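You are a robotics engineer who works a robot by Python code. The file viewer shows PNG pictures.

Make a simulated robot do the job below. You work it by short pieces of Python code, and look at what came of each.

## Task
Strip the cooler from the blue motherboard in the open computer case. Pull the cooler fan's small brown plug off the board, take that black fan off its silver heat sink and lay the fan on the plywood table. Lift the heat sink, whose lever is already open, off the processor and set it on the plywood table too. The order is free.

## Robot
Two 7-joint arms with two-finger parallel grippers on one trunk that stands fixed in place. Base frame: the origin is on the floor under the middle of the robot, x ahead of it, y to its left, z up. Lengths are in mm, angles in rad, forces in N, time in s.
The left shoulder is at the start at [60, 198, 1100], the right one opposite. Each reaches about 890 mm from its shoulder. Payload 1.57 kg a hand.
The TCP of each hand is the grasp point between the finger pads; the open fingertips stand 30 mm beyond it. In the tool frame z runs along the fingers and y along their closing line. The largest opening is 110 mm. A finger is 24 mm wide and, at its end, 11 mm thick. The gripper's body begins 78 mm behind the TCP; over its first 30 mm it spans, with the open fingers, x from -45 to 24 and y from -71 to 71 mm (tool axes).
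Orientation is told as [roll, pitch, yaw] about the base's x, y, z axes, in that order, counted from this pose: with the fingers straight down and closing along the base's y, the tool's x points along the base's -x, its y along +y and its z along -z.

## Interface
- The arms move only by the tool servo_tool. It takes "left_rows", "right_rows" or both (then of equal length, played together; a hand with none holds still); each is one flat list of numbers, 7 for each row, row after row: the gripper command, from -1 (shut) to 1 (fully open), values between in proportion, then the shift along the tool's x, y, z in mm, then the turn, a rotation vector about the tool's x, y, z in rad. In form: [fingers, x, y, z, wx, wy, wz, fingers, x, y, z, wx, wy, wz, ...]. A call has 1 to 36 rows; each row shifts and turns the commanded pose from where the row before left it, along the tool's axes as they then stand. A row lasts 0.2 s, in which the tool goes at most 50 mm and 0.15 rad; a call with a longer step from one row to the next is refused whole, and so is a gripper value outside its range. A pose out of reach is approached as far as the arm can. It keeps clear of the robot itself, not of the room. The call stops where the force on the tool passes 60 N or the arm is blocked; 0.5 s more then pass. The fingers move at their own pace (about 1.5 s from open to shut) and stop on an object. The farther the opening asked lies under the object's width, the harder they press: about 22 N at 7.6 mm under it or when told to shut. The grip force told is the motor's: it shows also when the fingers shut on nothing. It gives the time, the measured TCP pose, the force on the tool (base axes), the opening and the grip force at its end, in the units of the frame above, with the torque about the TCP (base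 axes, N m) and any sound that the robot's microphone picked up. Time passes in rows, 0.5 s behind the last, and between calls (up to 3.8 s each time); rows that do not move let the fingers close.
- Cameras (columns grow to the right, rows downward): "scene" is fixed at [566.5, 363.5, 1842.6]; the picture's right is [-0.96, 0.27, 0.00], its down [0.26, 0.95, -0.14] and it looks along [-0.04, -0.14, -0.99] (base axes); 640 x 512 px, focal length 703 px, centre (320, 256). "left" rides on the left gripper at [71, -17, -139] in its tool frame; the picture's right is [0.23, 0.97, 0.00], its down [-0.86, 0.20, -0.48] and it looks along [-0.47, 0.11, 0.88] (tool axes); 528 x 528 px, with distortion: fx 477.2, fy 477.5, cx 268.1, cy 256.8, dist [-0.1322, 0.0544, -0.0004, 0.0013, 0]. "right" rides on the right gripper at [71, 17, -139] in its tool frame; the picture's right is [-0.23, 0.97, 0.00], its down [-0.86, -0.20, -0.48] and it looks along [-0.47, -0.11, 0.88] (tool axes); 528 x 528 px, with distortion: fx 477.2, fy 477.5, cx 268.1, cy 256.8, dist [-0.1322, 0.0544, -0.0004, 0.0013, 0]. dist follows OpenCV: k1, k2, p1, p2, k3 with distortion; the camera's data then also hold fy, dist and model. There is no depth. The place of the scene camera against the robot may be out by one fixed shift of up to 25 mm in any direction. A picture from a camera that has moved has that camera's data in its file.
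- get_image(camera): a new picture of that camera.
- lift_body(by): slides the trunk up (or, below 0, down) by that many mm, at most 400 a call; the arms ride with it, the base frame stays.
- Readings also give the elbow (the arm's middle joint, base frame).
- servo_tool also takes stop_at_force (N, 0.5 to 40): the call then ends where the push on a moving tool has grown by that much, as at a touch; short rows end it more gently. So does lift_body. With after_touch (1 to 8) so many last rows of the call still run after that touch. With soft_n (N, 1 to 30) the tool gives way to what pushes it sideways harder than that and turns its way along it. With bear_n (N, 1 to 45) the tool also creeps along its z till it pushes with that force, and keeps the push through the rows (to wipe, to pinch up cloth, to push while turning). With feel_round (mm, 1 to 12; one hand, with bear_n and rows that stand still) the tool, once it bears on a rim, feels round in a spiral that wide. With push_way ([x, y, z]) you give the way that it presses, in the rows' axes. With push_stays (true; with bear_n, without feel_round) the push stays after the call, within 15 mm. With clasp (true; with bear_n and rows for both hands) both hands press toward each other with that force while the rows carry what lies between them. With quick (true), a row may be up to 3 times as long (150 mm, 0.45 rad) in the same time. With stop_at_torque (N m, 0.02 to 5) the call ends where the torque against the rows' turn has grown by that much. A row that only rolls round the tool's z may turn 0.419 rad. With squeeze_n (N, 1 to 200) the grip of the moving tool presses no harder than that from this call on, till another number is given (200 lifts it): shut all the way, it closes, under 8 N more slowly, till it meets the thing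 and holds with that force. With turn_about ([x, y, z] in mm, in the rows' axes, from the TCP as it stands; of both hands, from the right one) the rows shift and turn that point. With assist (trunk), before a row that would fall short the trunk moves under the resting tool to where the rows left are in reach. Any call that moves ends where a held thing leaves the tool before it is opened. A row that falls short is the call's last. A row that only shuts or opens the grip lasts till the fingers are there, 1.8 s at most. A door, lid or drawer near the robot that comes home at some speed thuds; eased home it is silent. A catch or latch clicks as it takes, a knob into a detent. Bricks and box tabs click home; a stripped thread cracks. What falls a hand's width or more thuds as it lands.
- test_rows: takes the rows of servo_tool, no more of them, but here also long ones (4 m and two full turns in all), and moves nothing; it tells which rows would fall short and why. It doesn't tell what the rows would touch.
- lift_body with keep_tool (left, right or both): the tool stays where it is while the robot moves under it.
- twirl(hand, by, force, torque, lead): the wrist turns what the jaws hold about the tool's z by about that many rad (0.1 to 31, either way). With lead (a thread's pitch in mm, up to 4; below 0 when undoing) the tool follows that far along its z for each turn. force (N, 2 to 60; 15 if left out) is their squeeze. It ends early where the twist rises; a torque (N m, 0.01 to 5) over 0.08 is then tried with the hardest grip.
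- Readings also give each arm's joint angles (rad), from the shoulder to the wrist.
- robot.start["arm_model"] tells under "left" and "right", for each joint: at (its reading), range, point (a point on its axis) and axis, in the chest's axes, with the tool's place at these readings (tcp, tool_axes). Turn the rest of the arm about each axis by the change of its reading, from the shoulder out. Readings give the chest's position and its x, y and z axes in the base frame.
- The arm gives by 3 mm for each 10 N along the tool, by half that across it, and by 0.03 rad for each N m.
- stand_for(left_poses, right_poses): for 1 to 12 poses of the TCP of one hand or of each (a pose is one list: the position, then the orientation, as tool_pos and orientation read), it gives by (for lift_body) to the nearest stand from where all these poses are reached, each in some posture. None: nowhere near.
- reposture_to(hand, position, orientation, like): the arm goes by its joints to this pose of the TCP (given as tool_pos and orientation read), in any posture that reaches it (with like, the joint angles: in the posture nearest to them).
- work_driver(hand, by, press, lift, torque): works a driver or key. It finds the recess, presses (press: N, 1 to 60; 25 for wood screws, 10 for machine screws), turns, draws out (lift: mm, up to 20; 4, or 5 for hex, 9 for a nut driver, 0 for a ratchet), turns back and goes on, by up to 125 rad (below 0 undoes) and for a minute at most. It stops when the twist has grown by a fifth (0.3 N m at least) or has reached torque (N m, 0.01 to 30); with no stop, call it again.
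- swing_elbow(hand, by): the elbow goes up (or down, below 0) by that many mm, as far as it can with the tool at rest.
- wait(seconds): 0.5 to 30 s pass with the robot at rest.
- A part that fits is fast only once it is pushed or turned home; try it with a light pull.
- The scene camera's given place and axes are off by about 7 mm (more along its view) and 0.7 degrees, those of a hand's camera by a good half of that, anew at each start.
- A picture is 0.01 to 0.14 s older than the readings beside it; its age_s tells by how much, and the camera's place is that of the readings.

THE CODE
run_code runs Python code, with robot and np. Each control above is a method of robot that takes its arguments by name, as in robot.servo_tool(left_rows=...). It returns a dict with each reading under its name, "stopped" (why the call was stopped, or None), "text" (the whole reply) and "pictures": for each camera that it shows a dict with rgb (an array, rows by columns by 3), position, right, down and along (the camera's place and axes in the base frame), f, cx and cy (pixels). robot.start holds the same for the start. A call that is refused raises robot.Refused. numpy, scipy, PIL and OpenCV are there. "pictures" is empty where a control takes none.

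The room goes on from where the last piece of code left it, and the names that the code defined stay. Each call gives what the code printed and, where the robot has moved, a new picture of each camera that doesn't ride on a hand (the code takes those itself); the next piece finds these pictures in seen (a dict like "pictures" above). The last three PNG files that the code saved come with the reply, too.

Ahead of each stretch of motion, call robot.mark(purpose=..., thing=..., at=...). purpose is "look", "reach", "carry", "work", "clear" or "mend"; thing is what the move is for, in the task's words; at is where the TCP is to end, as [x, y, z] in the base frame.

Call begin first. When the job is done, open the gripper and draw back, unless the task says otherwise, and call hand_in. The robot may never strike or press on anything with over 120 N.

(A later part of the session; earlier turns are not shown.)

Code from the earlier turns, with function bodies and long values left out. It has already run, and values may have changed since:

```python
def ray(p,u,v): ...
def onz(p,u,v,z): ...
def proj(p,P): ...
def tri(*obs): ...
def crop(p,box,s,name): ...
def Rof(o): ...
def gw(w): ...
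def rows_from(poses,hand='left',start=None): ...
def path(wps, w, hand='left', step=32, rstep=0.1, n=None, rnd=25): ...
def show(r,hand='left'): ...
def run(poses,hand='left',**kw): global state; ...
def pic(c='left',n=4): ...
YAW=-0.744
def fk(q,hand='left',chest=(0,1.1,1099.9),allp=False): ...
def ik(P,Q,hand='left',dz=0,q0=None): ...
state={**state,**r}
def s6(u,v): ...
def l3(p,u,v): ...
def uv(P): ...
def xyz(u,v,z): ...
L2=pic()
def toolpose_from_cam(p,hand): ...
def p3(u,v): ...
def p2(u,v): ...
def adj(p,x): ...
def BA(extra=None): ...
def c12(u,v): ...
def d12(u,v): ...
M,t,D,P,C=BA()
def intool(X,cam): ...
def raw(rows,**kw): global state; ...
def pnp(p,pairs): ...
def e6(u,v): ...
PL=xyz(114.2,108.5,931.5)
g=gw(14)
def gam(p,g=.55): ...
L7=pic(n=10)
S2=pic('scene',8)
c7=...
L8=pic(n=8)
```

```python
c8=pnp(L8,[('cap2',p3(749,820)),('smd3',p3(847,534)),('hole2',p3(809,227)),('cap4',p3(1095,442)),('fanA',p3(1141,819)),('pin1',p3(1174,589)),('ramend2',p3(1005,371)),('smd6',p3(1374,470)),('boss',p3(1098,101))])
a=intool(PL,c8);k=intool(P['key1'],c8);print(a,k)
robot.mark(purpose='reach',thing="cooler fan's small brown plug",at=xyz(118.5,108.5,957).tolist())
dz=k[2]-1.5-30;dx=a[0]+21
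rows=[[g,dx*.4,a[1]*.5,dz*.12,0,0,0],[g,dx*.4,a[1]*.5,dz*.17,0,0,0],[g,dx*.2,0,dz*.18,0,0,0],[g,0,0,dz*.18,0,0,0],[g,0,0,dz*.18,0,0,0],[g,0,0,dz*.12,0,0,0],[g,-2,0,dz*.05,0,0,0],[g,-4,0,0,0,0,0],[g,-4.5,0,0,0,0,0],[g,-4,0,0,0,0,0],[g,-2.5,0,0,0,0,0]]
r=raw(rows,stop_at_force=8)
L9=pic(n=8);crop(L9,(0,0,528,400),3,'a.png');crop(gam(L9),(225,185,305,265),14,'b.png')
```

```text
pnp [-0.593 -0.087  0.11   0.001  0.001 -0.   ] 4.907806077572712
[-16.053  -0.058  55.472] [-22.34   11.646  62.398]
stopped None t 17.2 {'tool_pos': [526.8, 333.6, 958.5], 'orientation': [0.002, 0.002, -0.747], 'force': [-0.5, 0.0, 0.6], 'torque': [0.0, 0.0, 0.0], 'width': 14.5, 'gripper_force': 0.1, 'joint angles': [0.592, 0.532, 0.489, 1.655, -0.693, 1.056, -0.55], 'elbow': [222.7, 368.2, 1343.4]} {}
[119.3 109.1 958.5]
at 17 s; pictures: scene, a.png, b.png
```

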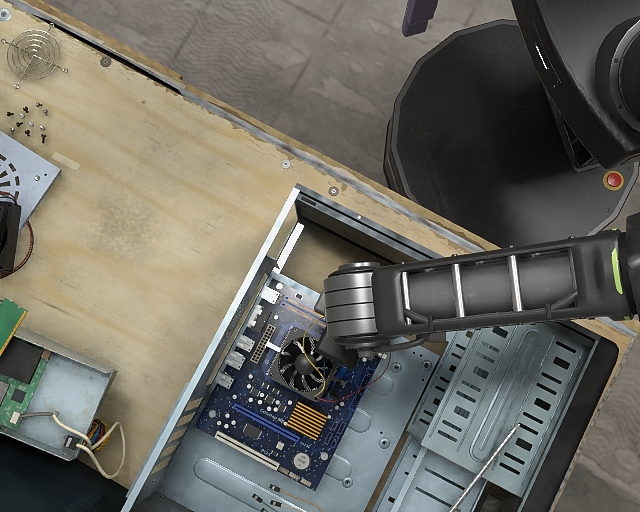

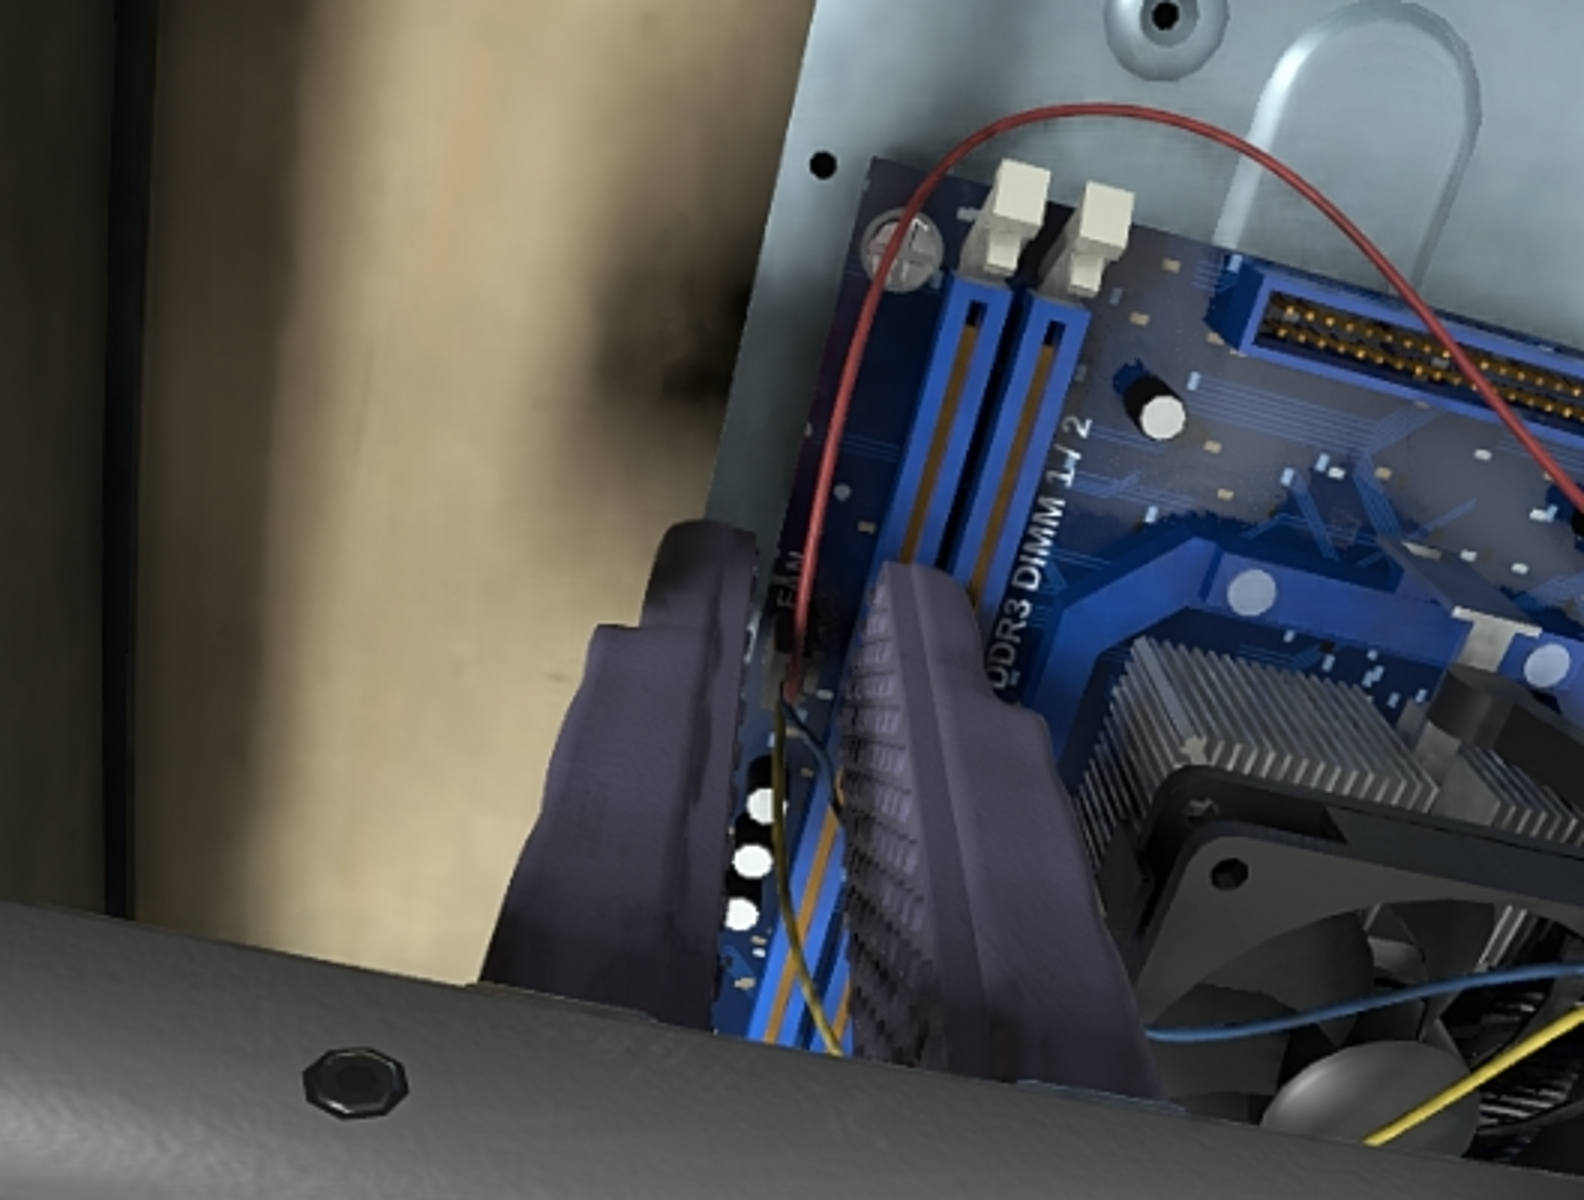

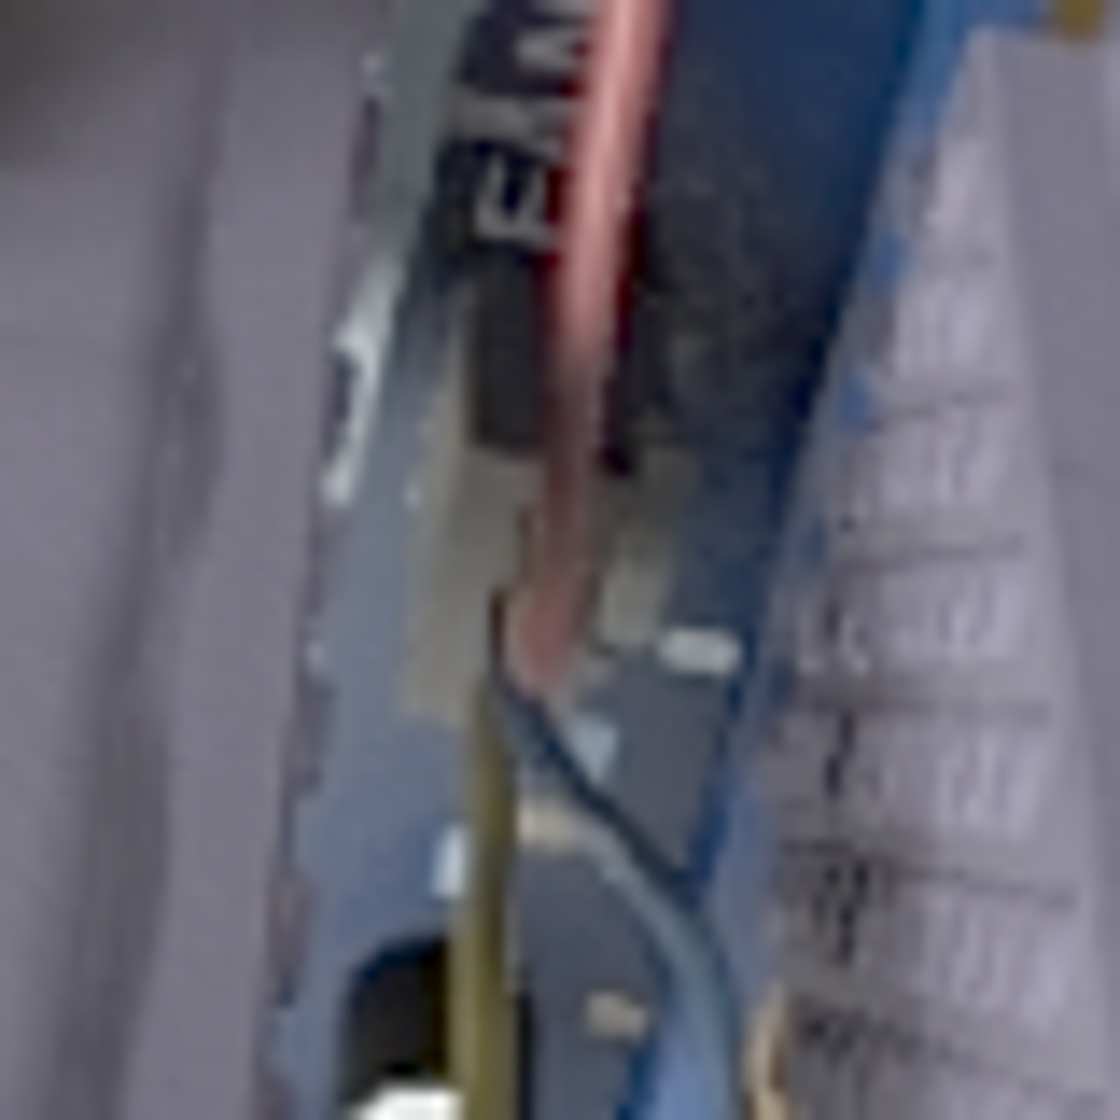

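```python
c9=pnp(L9,[('cap2',p3(752,860)),('smd3',p3(867,527)),('hole2',p3(823,165)),('cap4',p3(1162,417)),('fanA',p3(1230,873)),('pin1',p3(1251,592)),('ramend2',p3(1055,331)),('smd6',p3(1482,454)),('boss',p3(1165,15))])
a=intool(PL,c9);k=intool(P['key1'],c9);print(a,k)
dz=float(np.clip(k[2]-1.5-30,0,2.5))
r=raw([[g,-.5,a[1]/2,dz/2,0,0,0]]*2+[[-1,0,0,0,0,0,0]]*3)
print(r['text'])
L10=pic(n=8);crop(gam(L10),(190,150,340,300),7,'b.png')
```

```text
pnp [ 0.545 -0.101 -0.152  0.002  0.002 -0.   ] 3.7905218934778073
[-4.608 -1.143 25.549] [-10.902  10.569  32.454]
stopped None t 18.7 {'tool_pos': [529.4, 331.5, 958.1], 'orientation': [0.005, 0.0, -0.748], 'force': [1.4, 1.4, 0.9], 'mean force': [2.43, 1.56, 1.24], 'torque': [0.03, -0.03, 0.0], 'width': 5.3, 'gripper_force': 22.8, 'joint angles': [0.59, 0.536, 0.487, 1.656, -0.696, 1.051, -0.546], 'elbow': [226.4, 368.1, 1343.8]} {'left_mean force': [2.43, 1.56, 1.24], 'right_mean force': [0.46, -0.29, 0.16]}
[116.  109.3 958.1]
t: 18.7
left_tool_pos: [529.4, 331.5, 958.1]
left_orientation: [0.005, 0.0, -0.748]
left_force: [1.4, 1.4, 0.9]
left_mean force: [2.43, 1.56, 1.24]
left_torque: [0.03, -0.03, 0.0]
left_width: 5.3
left_gripper_force: 22.8
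left_joint angles: [0.59, 0.536, 0.487, 1.656, -0.696, 1.051, -0.546]
left_elbow: [226.4, 368.1, 1343.8]
right_tool_pos: [390.5, 8.3, 1179.4]
right_orientation: [-0.002, 0.001, 0.001]
right_force: [-0.6, 0.2, 0.2]
right_mean force: [0.46, -0.29, 0.16]
right_torque: [-0.02, 0.0, -0.02]
right_width: 110.1
right_gripper_force: 0.0
right_joint angles: [-1.138, 0.29, -0.496, 1.693, -0.143, 1.408, 0.682]
right_elbow: [126.2, -204.5, 1442.0]
left joints allow a turn about the tool's z of: [2.618, -4.538]
trunk travel left (down, up): [-588.0, 2.0]
chest position: [3.0, 1.0, 1139.7]
chest axes: [[1.0, 0.0, -0.0017], [0.0, 1.0, -0.001], [0.0017, 0.001, 1.0]]
heard: pop
at 19 s; pictures: scene, b.png
```

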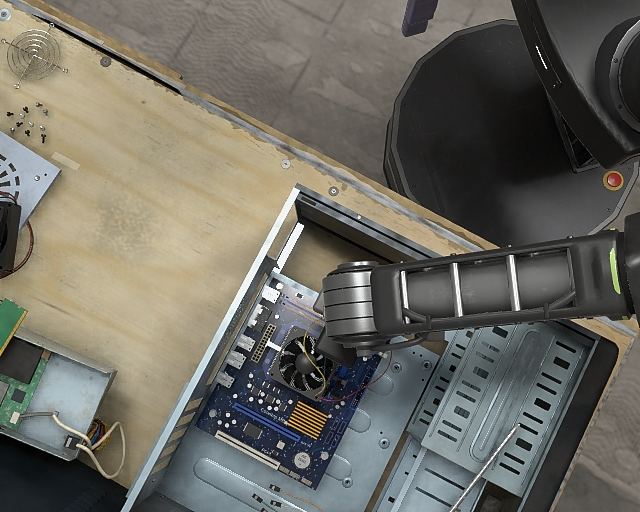

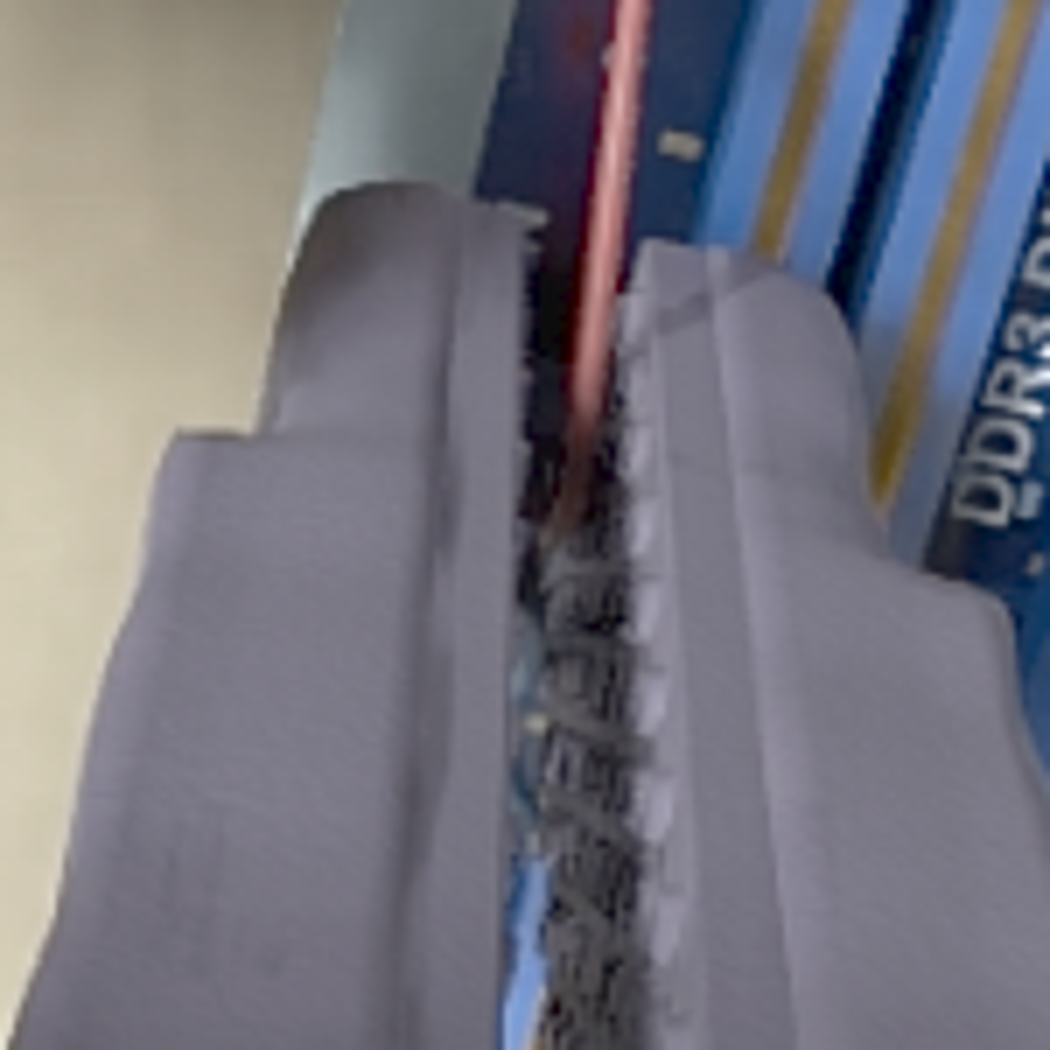

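```python
def show(r,hand='left'):
    print('stopped',r['stopped'],'t',r.get('t'),{k[len(hand)+1:]:r[k] for k in r if k.startswith(hand+'_')},'HEARD',r.get('heard'))
robot.mark(purpose='work',thing="cooler fan's small brown plug",at=xyz(116,109,980).tolist())
r=raw([[-1,0,0,-d,0,0,0] for d in (2,3,4,5,5,3)],stop_at_force=30)
L11=pic(n=8);crop(gam(L11),(190,130,340,280),7,'b.png');crop(L11,(0,0,528,400),3,'a.png')
```

```text
stopped None t 20.4 {'tool_pos': [527.8, 329.8, 980.0], 'orientation': [0.002, 0.003, -0.747], 'force': [0.0, -0.4, 0.2], 'torque': [-0.03, 0.01, 0.01], 'width': 3.3, 'gripper_force': 21.3, 'joint angles': [0.585, 0.501, 0.501, 1.642, -0.667, 1.098, -0.564], 'elbow': [215.6, 362.3, 1351.7]} HEARD None
[116. 107. 980.]
at 21 s; pictures: scene, b.png, a.png
```

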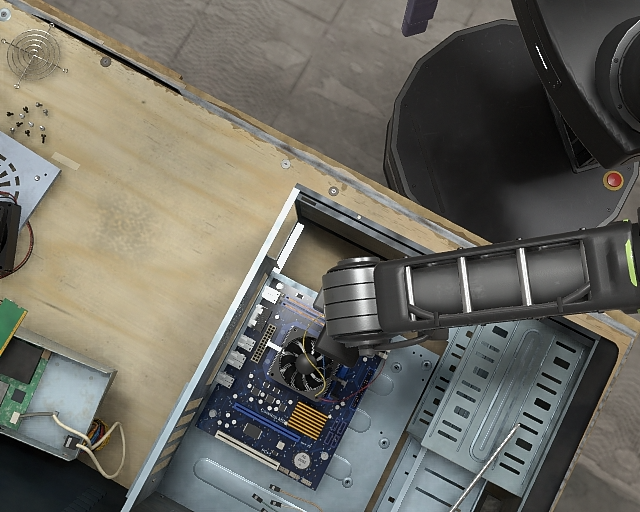

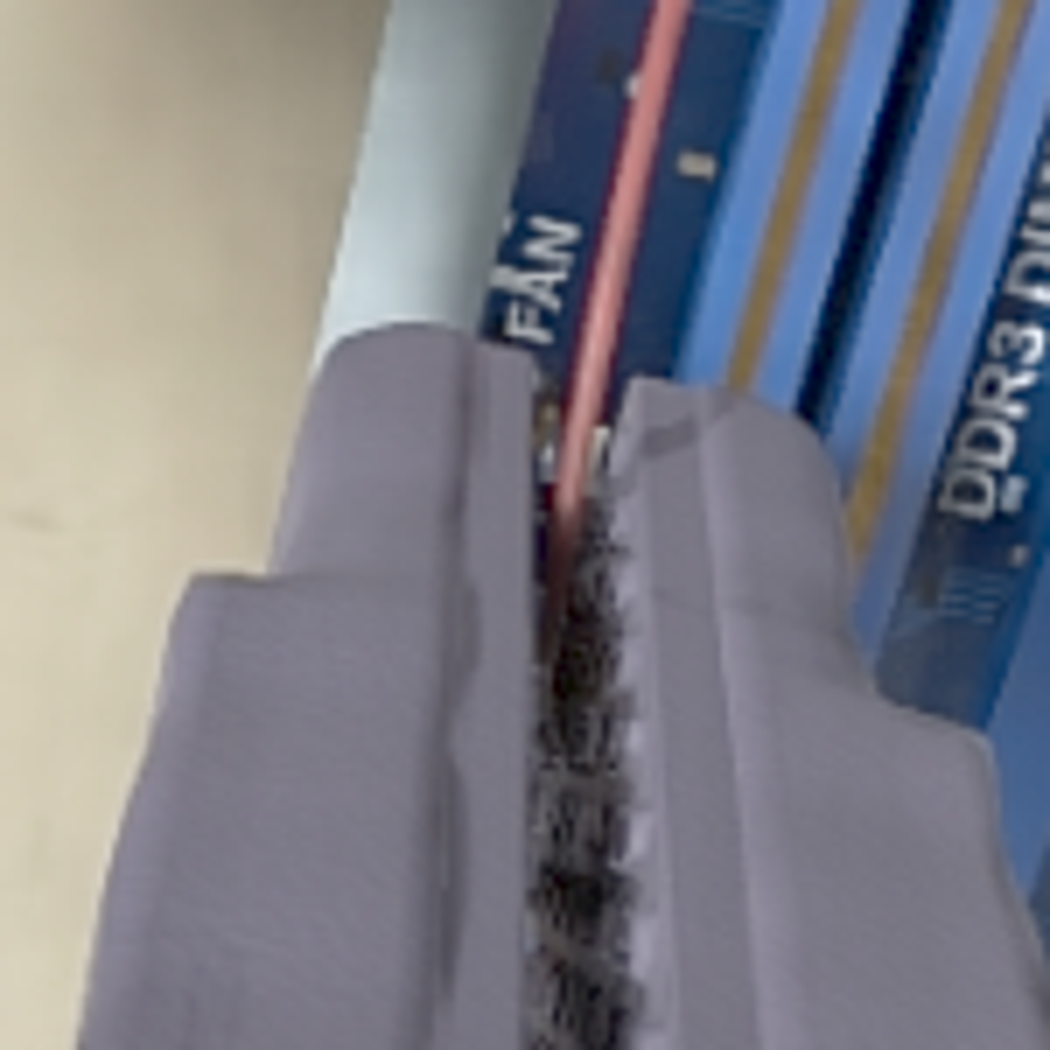

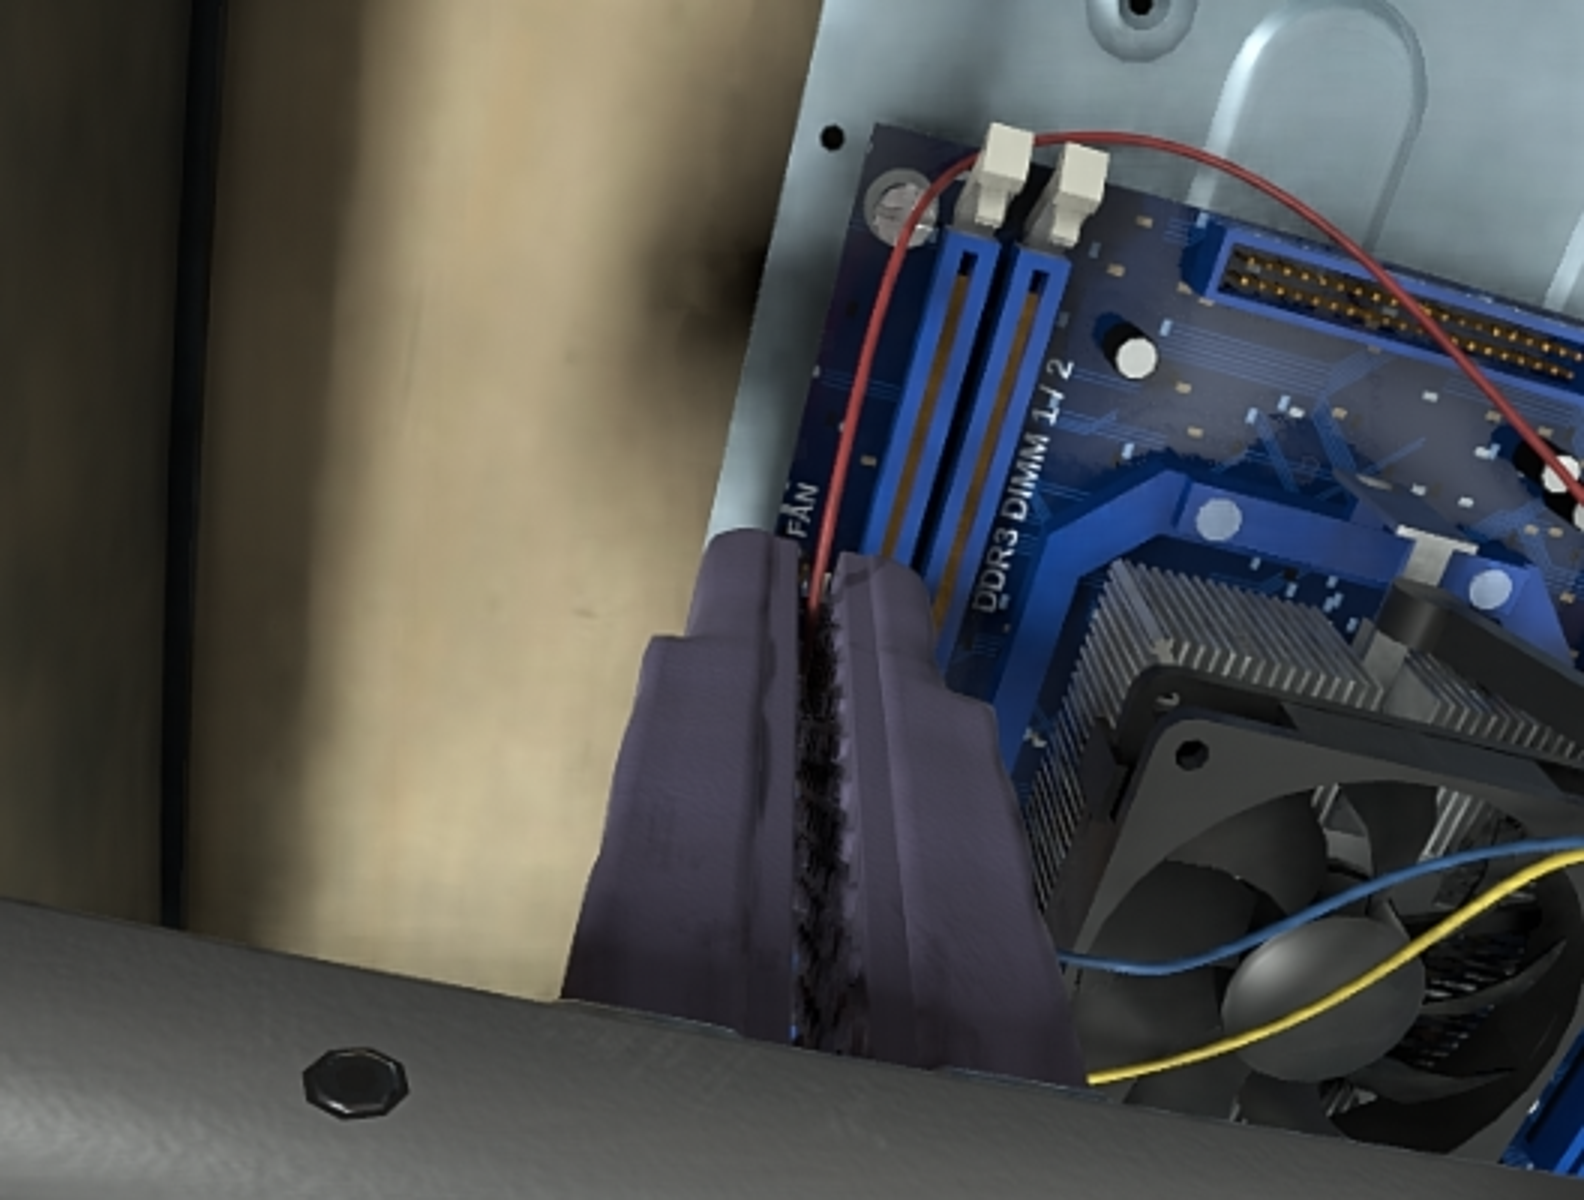

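```python
robot.mark(purpose='carry',thing="cooler fan's small brown plug",at=xyz(188,116,984).tolist())
r=run(path([(xyz(150,109,990),(0,0,YAW)),(xyz(188,116,984),(0,0,YAW-0.15))],0,n=9),stop_at_force=6)
print(uv(state['left_tool_pos']))
L12=pic(n=8);crop(L12,(0,0,528,400),3,'a.png')
S3=pic('scene',8);crop(S3,(250,280,450,430),6,'c.png')
```

```text
stopped None t 23.9 {'tool_pos': [479.8, 387.0, 984.6], 'orientation': [-0.005, -0.003, -0.886], 'force': [0.7, -0.1, 0.1], 'torque': [-0.02, -0.03, 0.03], 'width': 3.3, 'gripper_force': 22.1, 'joint angles': [0.756, 0.37, 0.508, 1.751, -0.597, 1.047, -0.871], 'elbow': [173.0, 373.1, 1370.6]} HEARD None
[190.1 116.6 984.6]
at 24 s; pictures: scene, a.png, c.png
```

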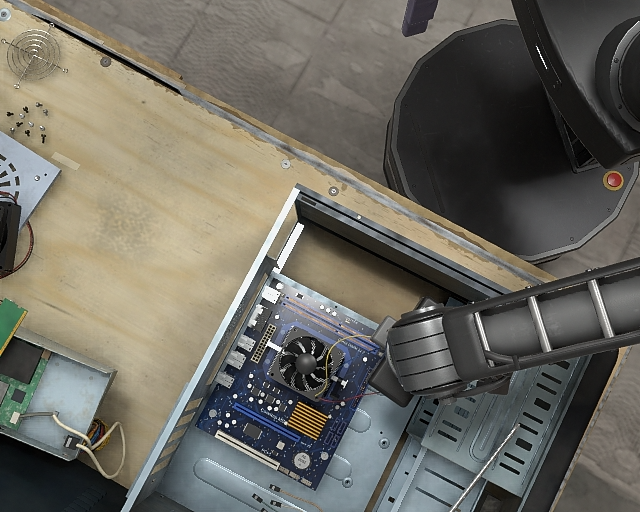

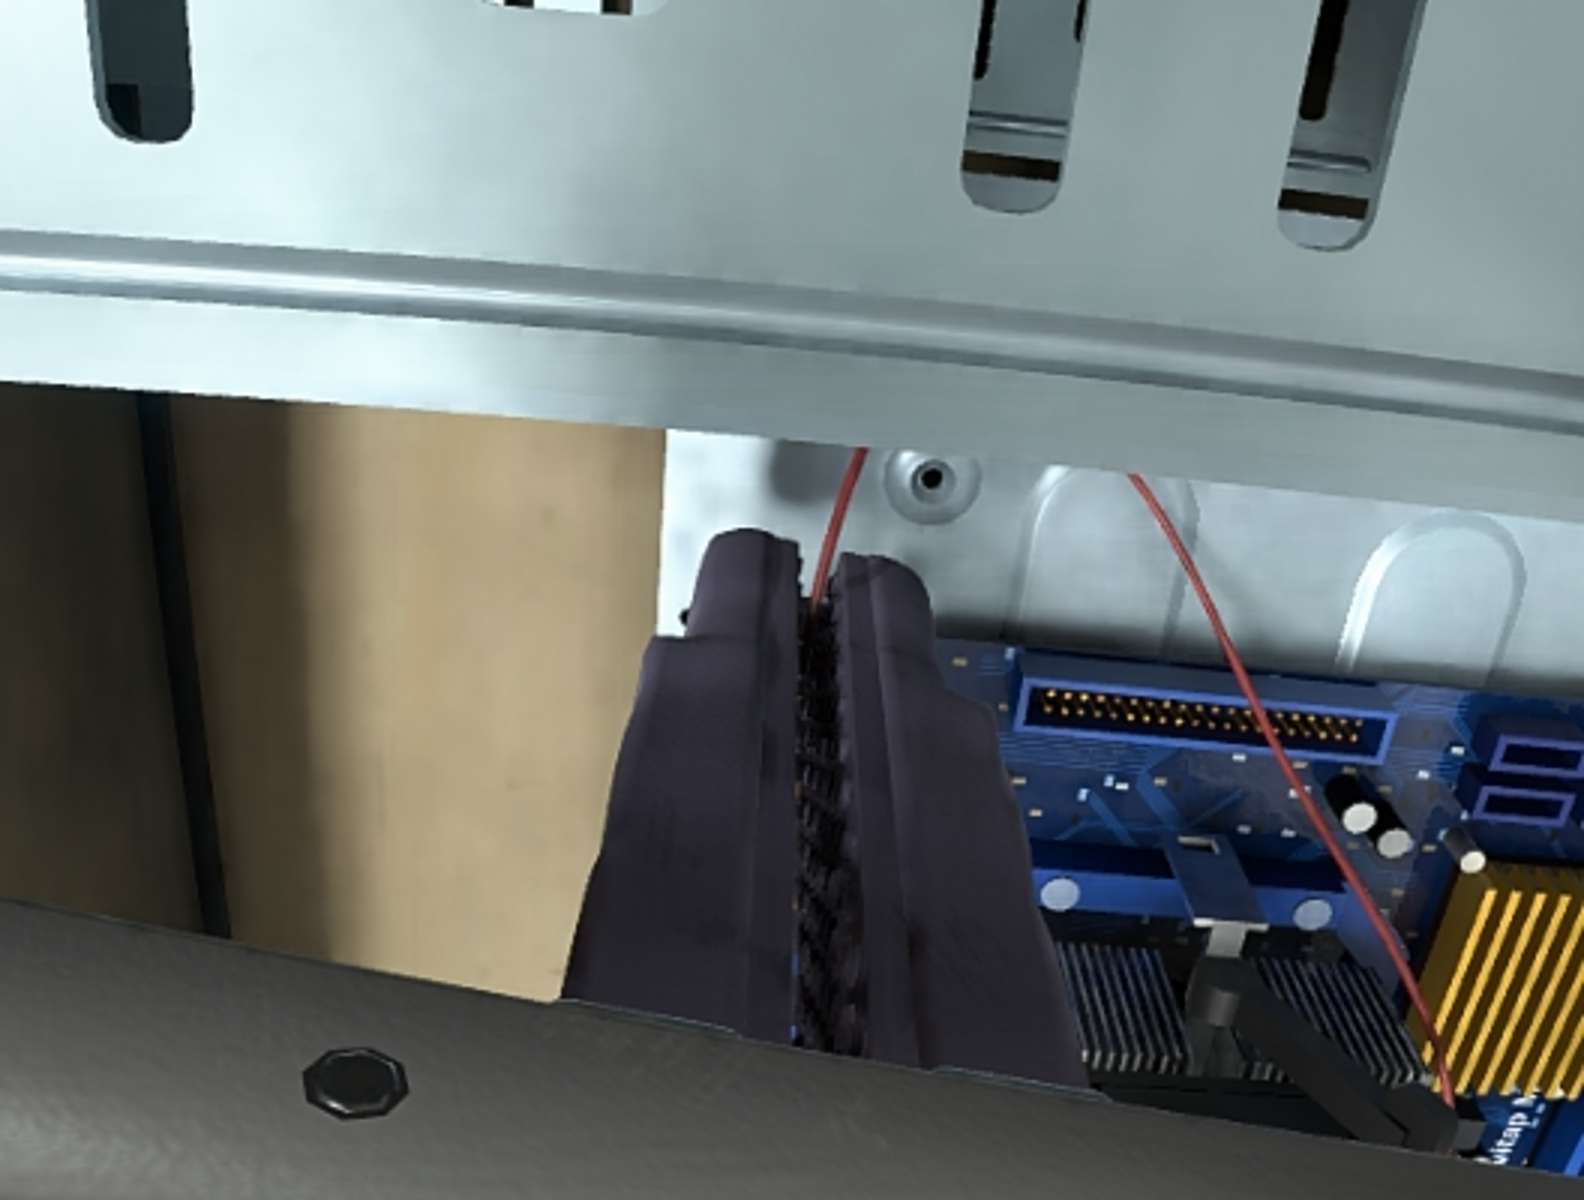

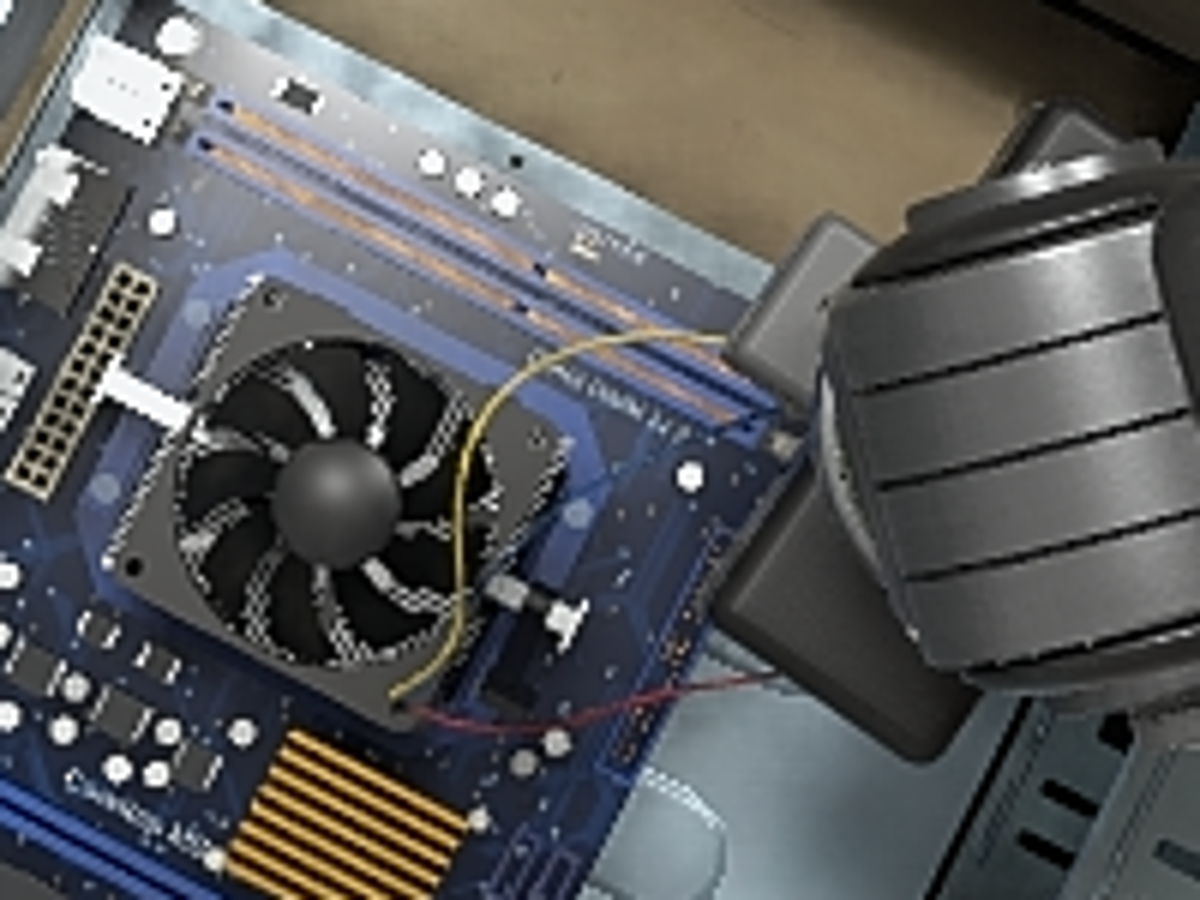

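```python
robot.mark(purpose='carry',thing="cooler fan's small brown plug",at=xyz(190,116,970).tolist())
r=raw([[-1,0,0,d,0,0,0] for d in (4,5,4,2)],stop_at_force=5)
robot.mark(purpose='clear',thing="cooler fan's small brown plug",at=xyz(190,116,1015).tolist())
g=gw(16)
r=raw([[g,0,0,0,0,0,0]]+[[g,0,0,-d,0,0,0] for d in (5,10,14,11,5)])
L13=pic(n=8);crop(L13,(0,0,528,400),3,'a.png')
```

```text
stopped None t 25.2 {'tool_pos': [480.8, 385.3, 970.9], 'orientation': [-0.005, -0.003, -0.886], 'force': [-1.2, 1.2, 0.1], 'torque': [-0.03, 0.03, 0.01], 'width': 3.3, 'gripper_force': 21.8, 'joint angles': [0.75, 0.394, 0.494, 1.761, -0.618, 1.014, -0.855], 'elbow': [178.8, 375.4, 1366.1]} HEARD None
[188.2 116.  970.9]
stopped None t 27.3 {'tool_pos': [482.8, 385.6, 1012.0], 'orientation': [-0.006, -0.001, -0.896], 'force': [-0.9, 0.0, 0.0], 'torque': [0.01, -0.03, 0.02], 'width': 15.2, 'gripper_force': 0.0, 'joint angles': [0.775, 0.337, 0.559, 1.716, -0.574, 1.119, -0.892], 'elbow': [165.0, 371.2, 1374.7]} HEARD None
[ 186.9  117.6 1012. ]
at 27 s; pictures: scene, a.png
```

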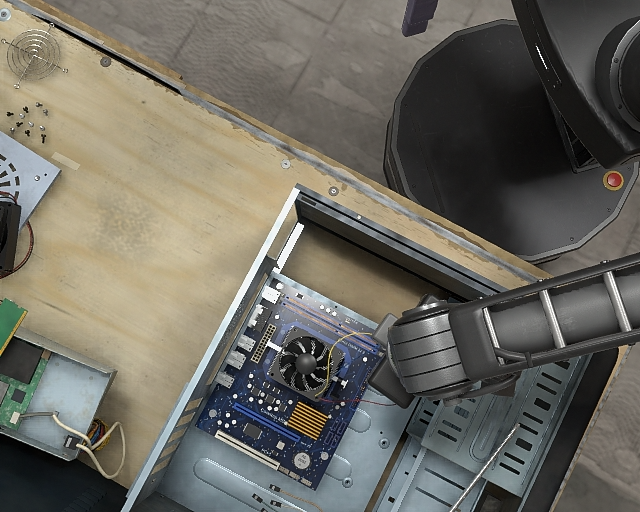

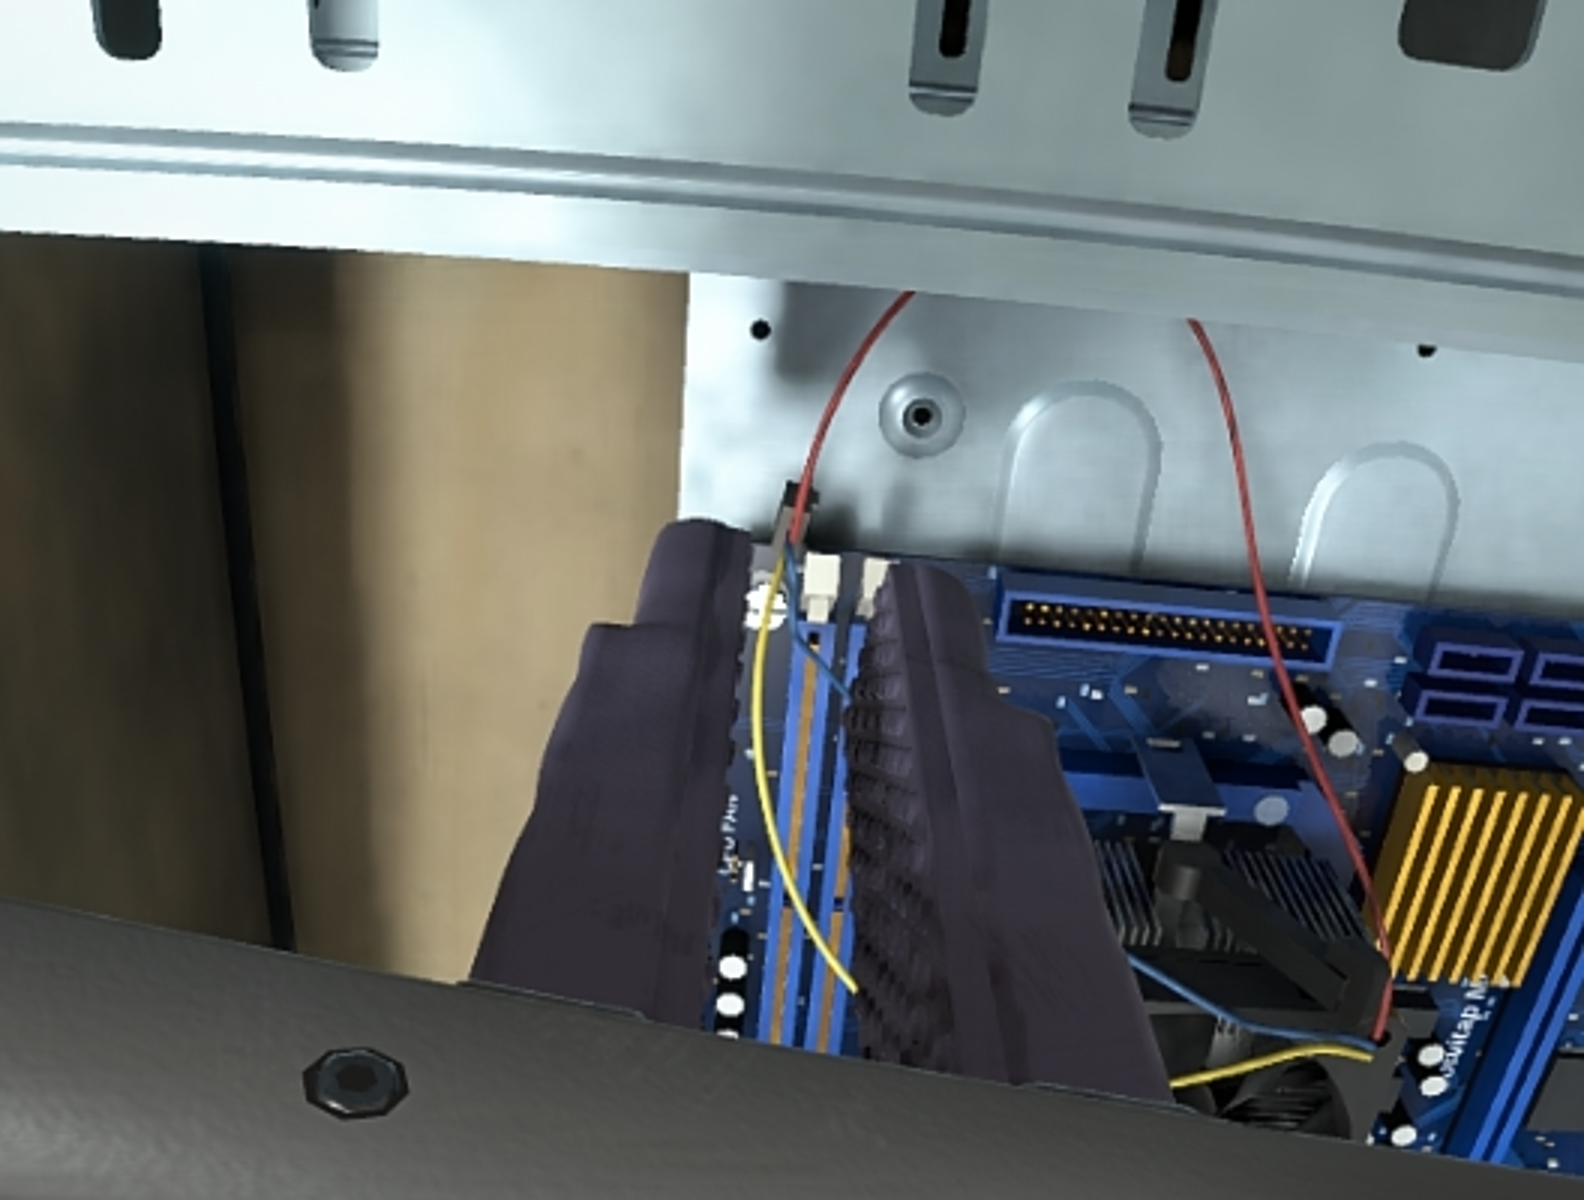

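```python
YF=-0.754
robot.mark(purpose='reach',thing="black fan",at=xyz(91,183.2,1030).tolist())
r=run(path([(xyz(172,126,1045),(0,0,-0.87)),(xyz(100,177,1043),(0,0,YF)),(xyz(91,183.2,1030),(0,0,YF))],92,n=9,rnd=20))
print(uv(state['left_tool_pos']))
L14=pic(n=8);crop(gam(L14,.7),(0,0,528,400),3,'a.png')
crop(gam(L2,.6),(320,140,528,360),5,'b.png');crop(gam(L11,.6),(320,160,528,390),5,'c.png')
```

```text
stopped None t 29.4 {'tool_pos': [594.9, 369.8, 1030.6], 'orientation': [0.002, -0.001, -0.745], 'force': [0.5, 0.7, -0.5], 'torque': [-0.02, 0.01, 0.0], 'width': 91.9, 'gripper_force': 0.1, 'joint angles': [0.483, 0.665, 0.457, 1.178, -0.641, 1.347, -0.721], 'elbow': [258.6, 354.6, 1317.0]} HEARD None
[  93.7  181.9 1030.6]
at 29 s; pictures: scene, a.png, b.png, c.png
```

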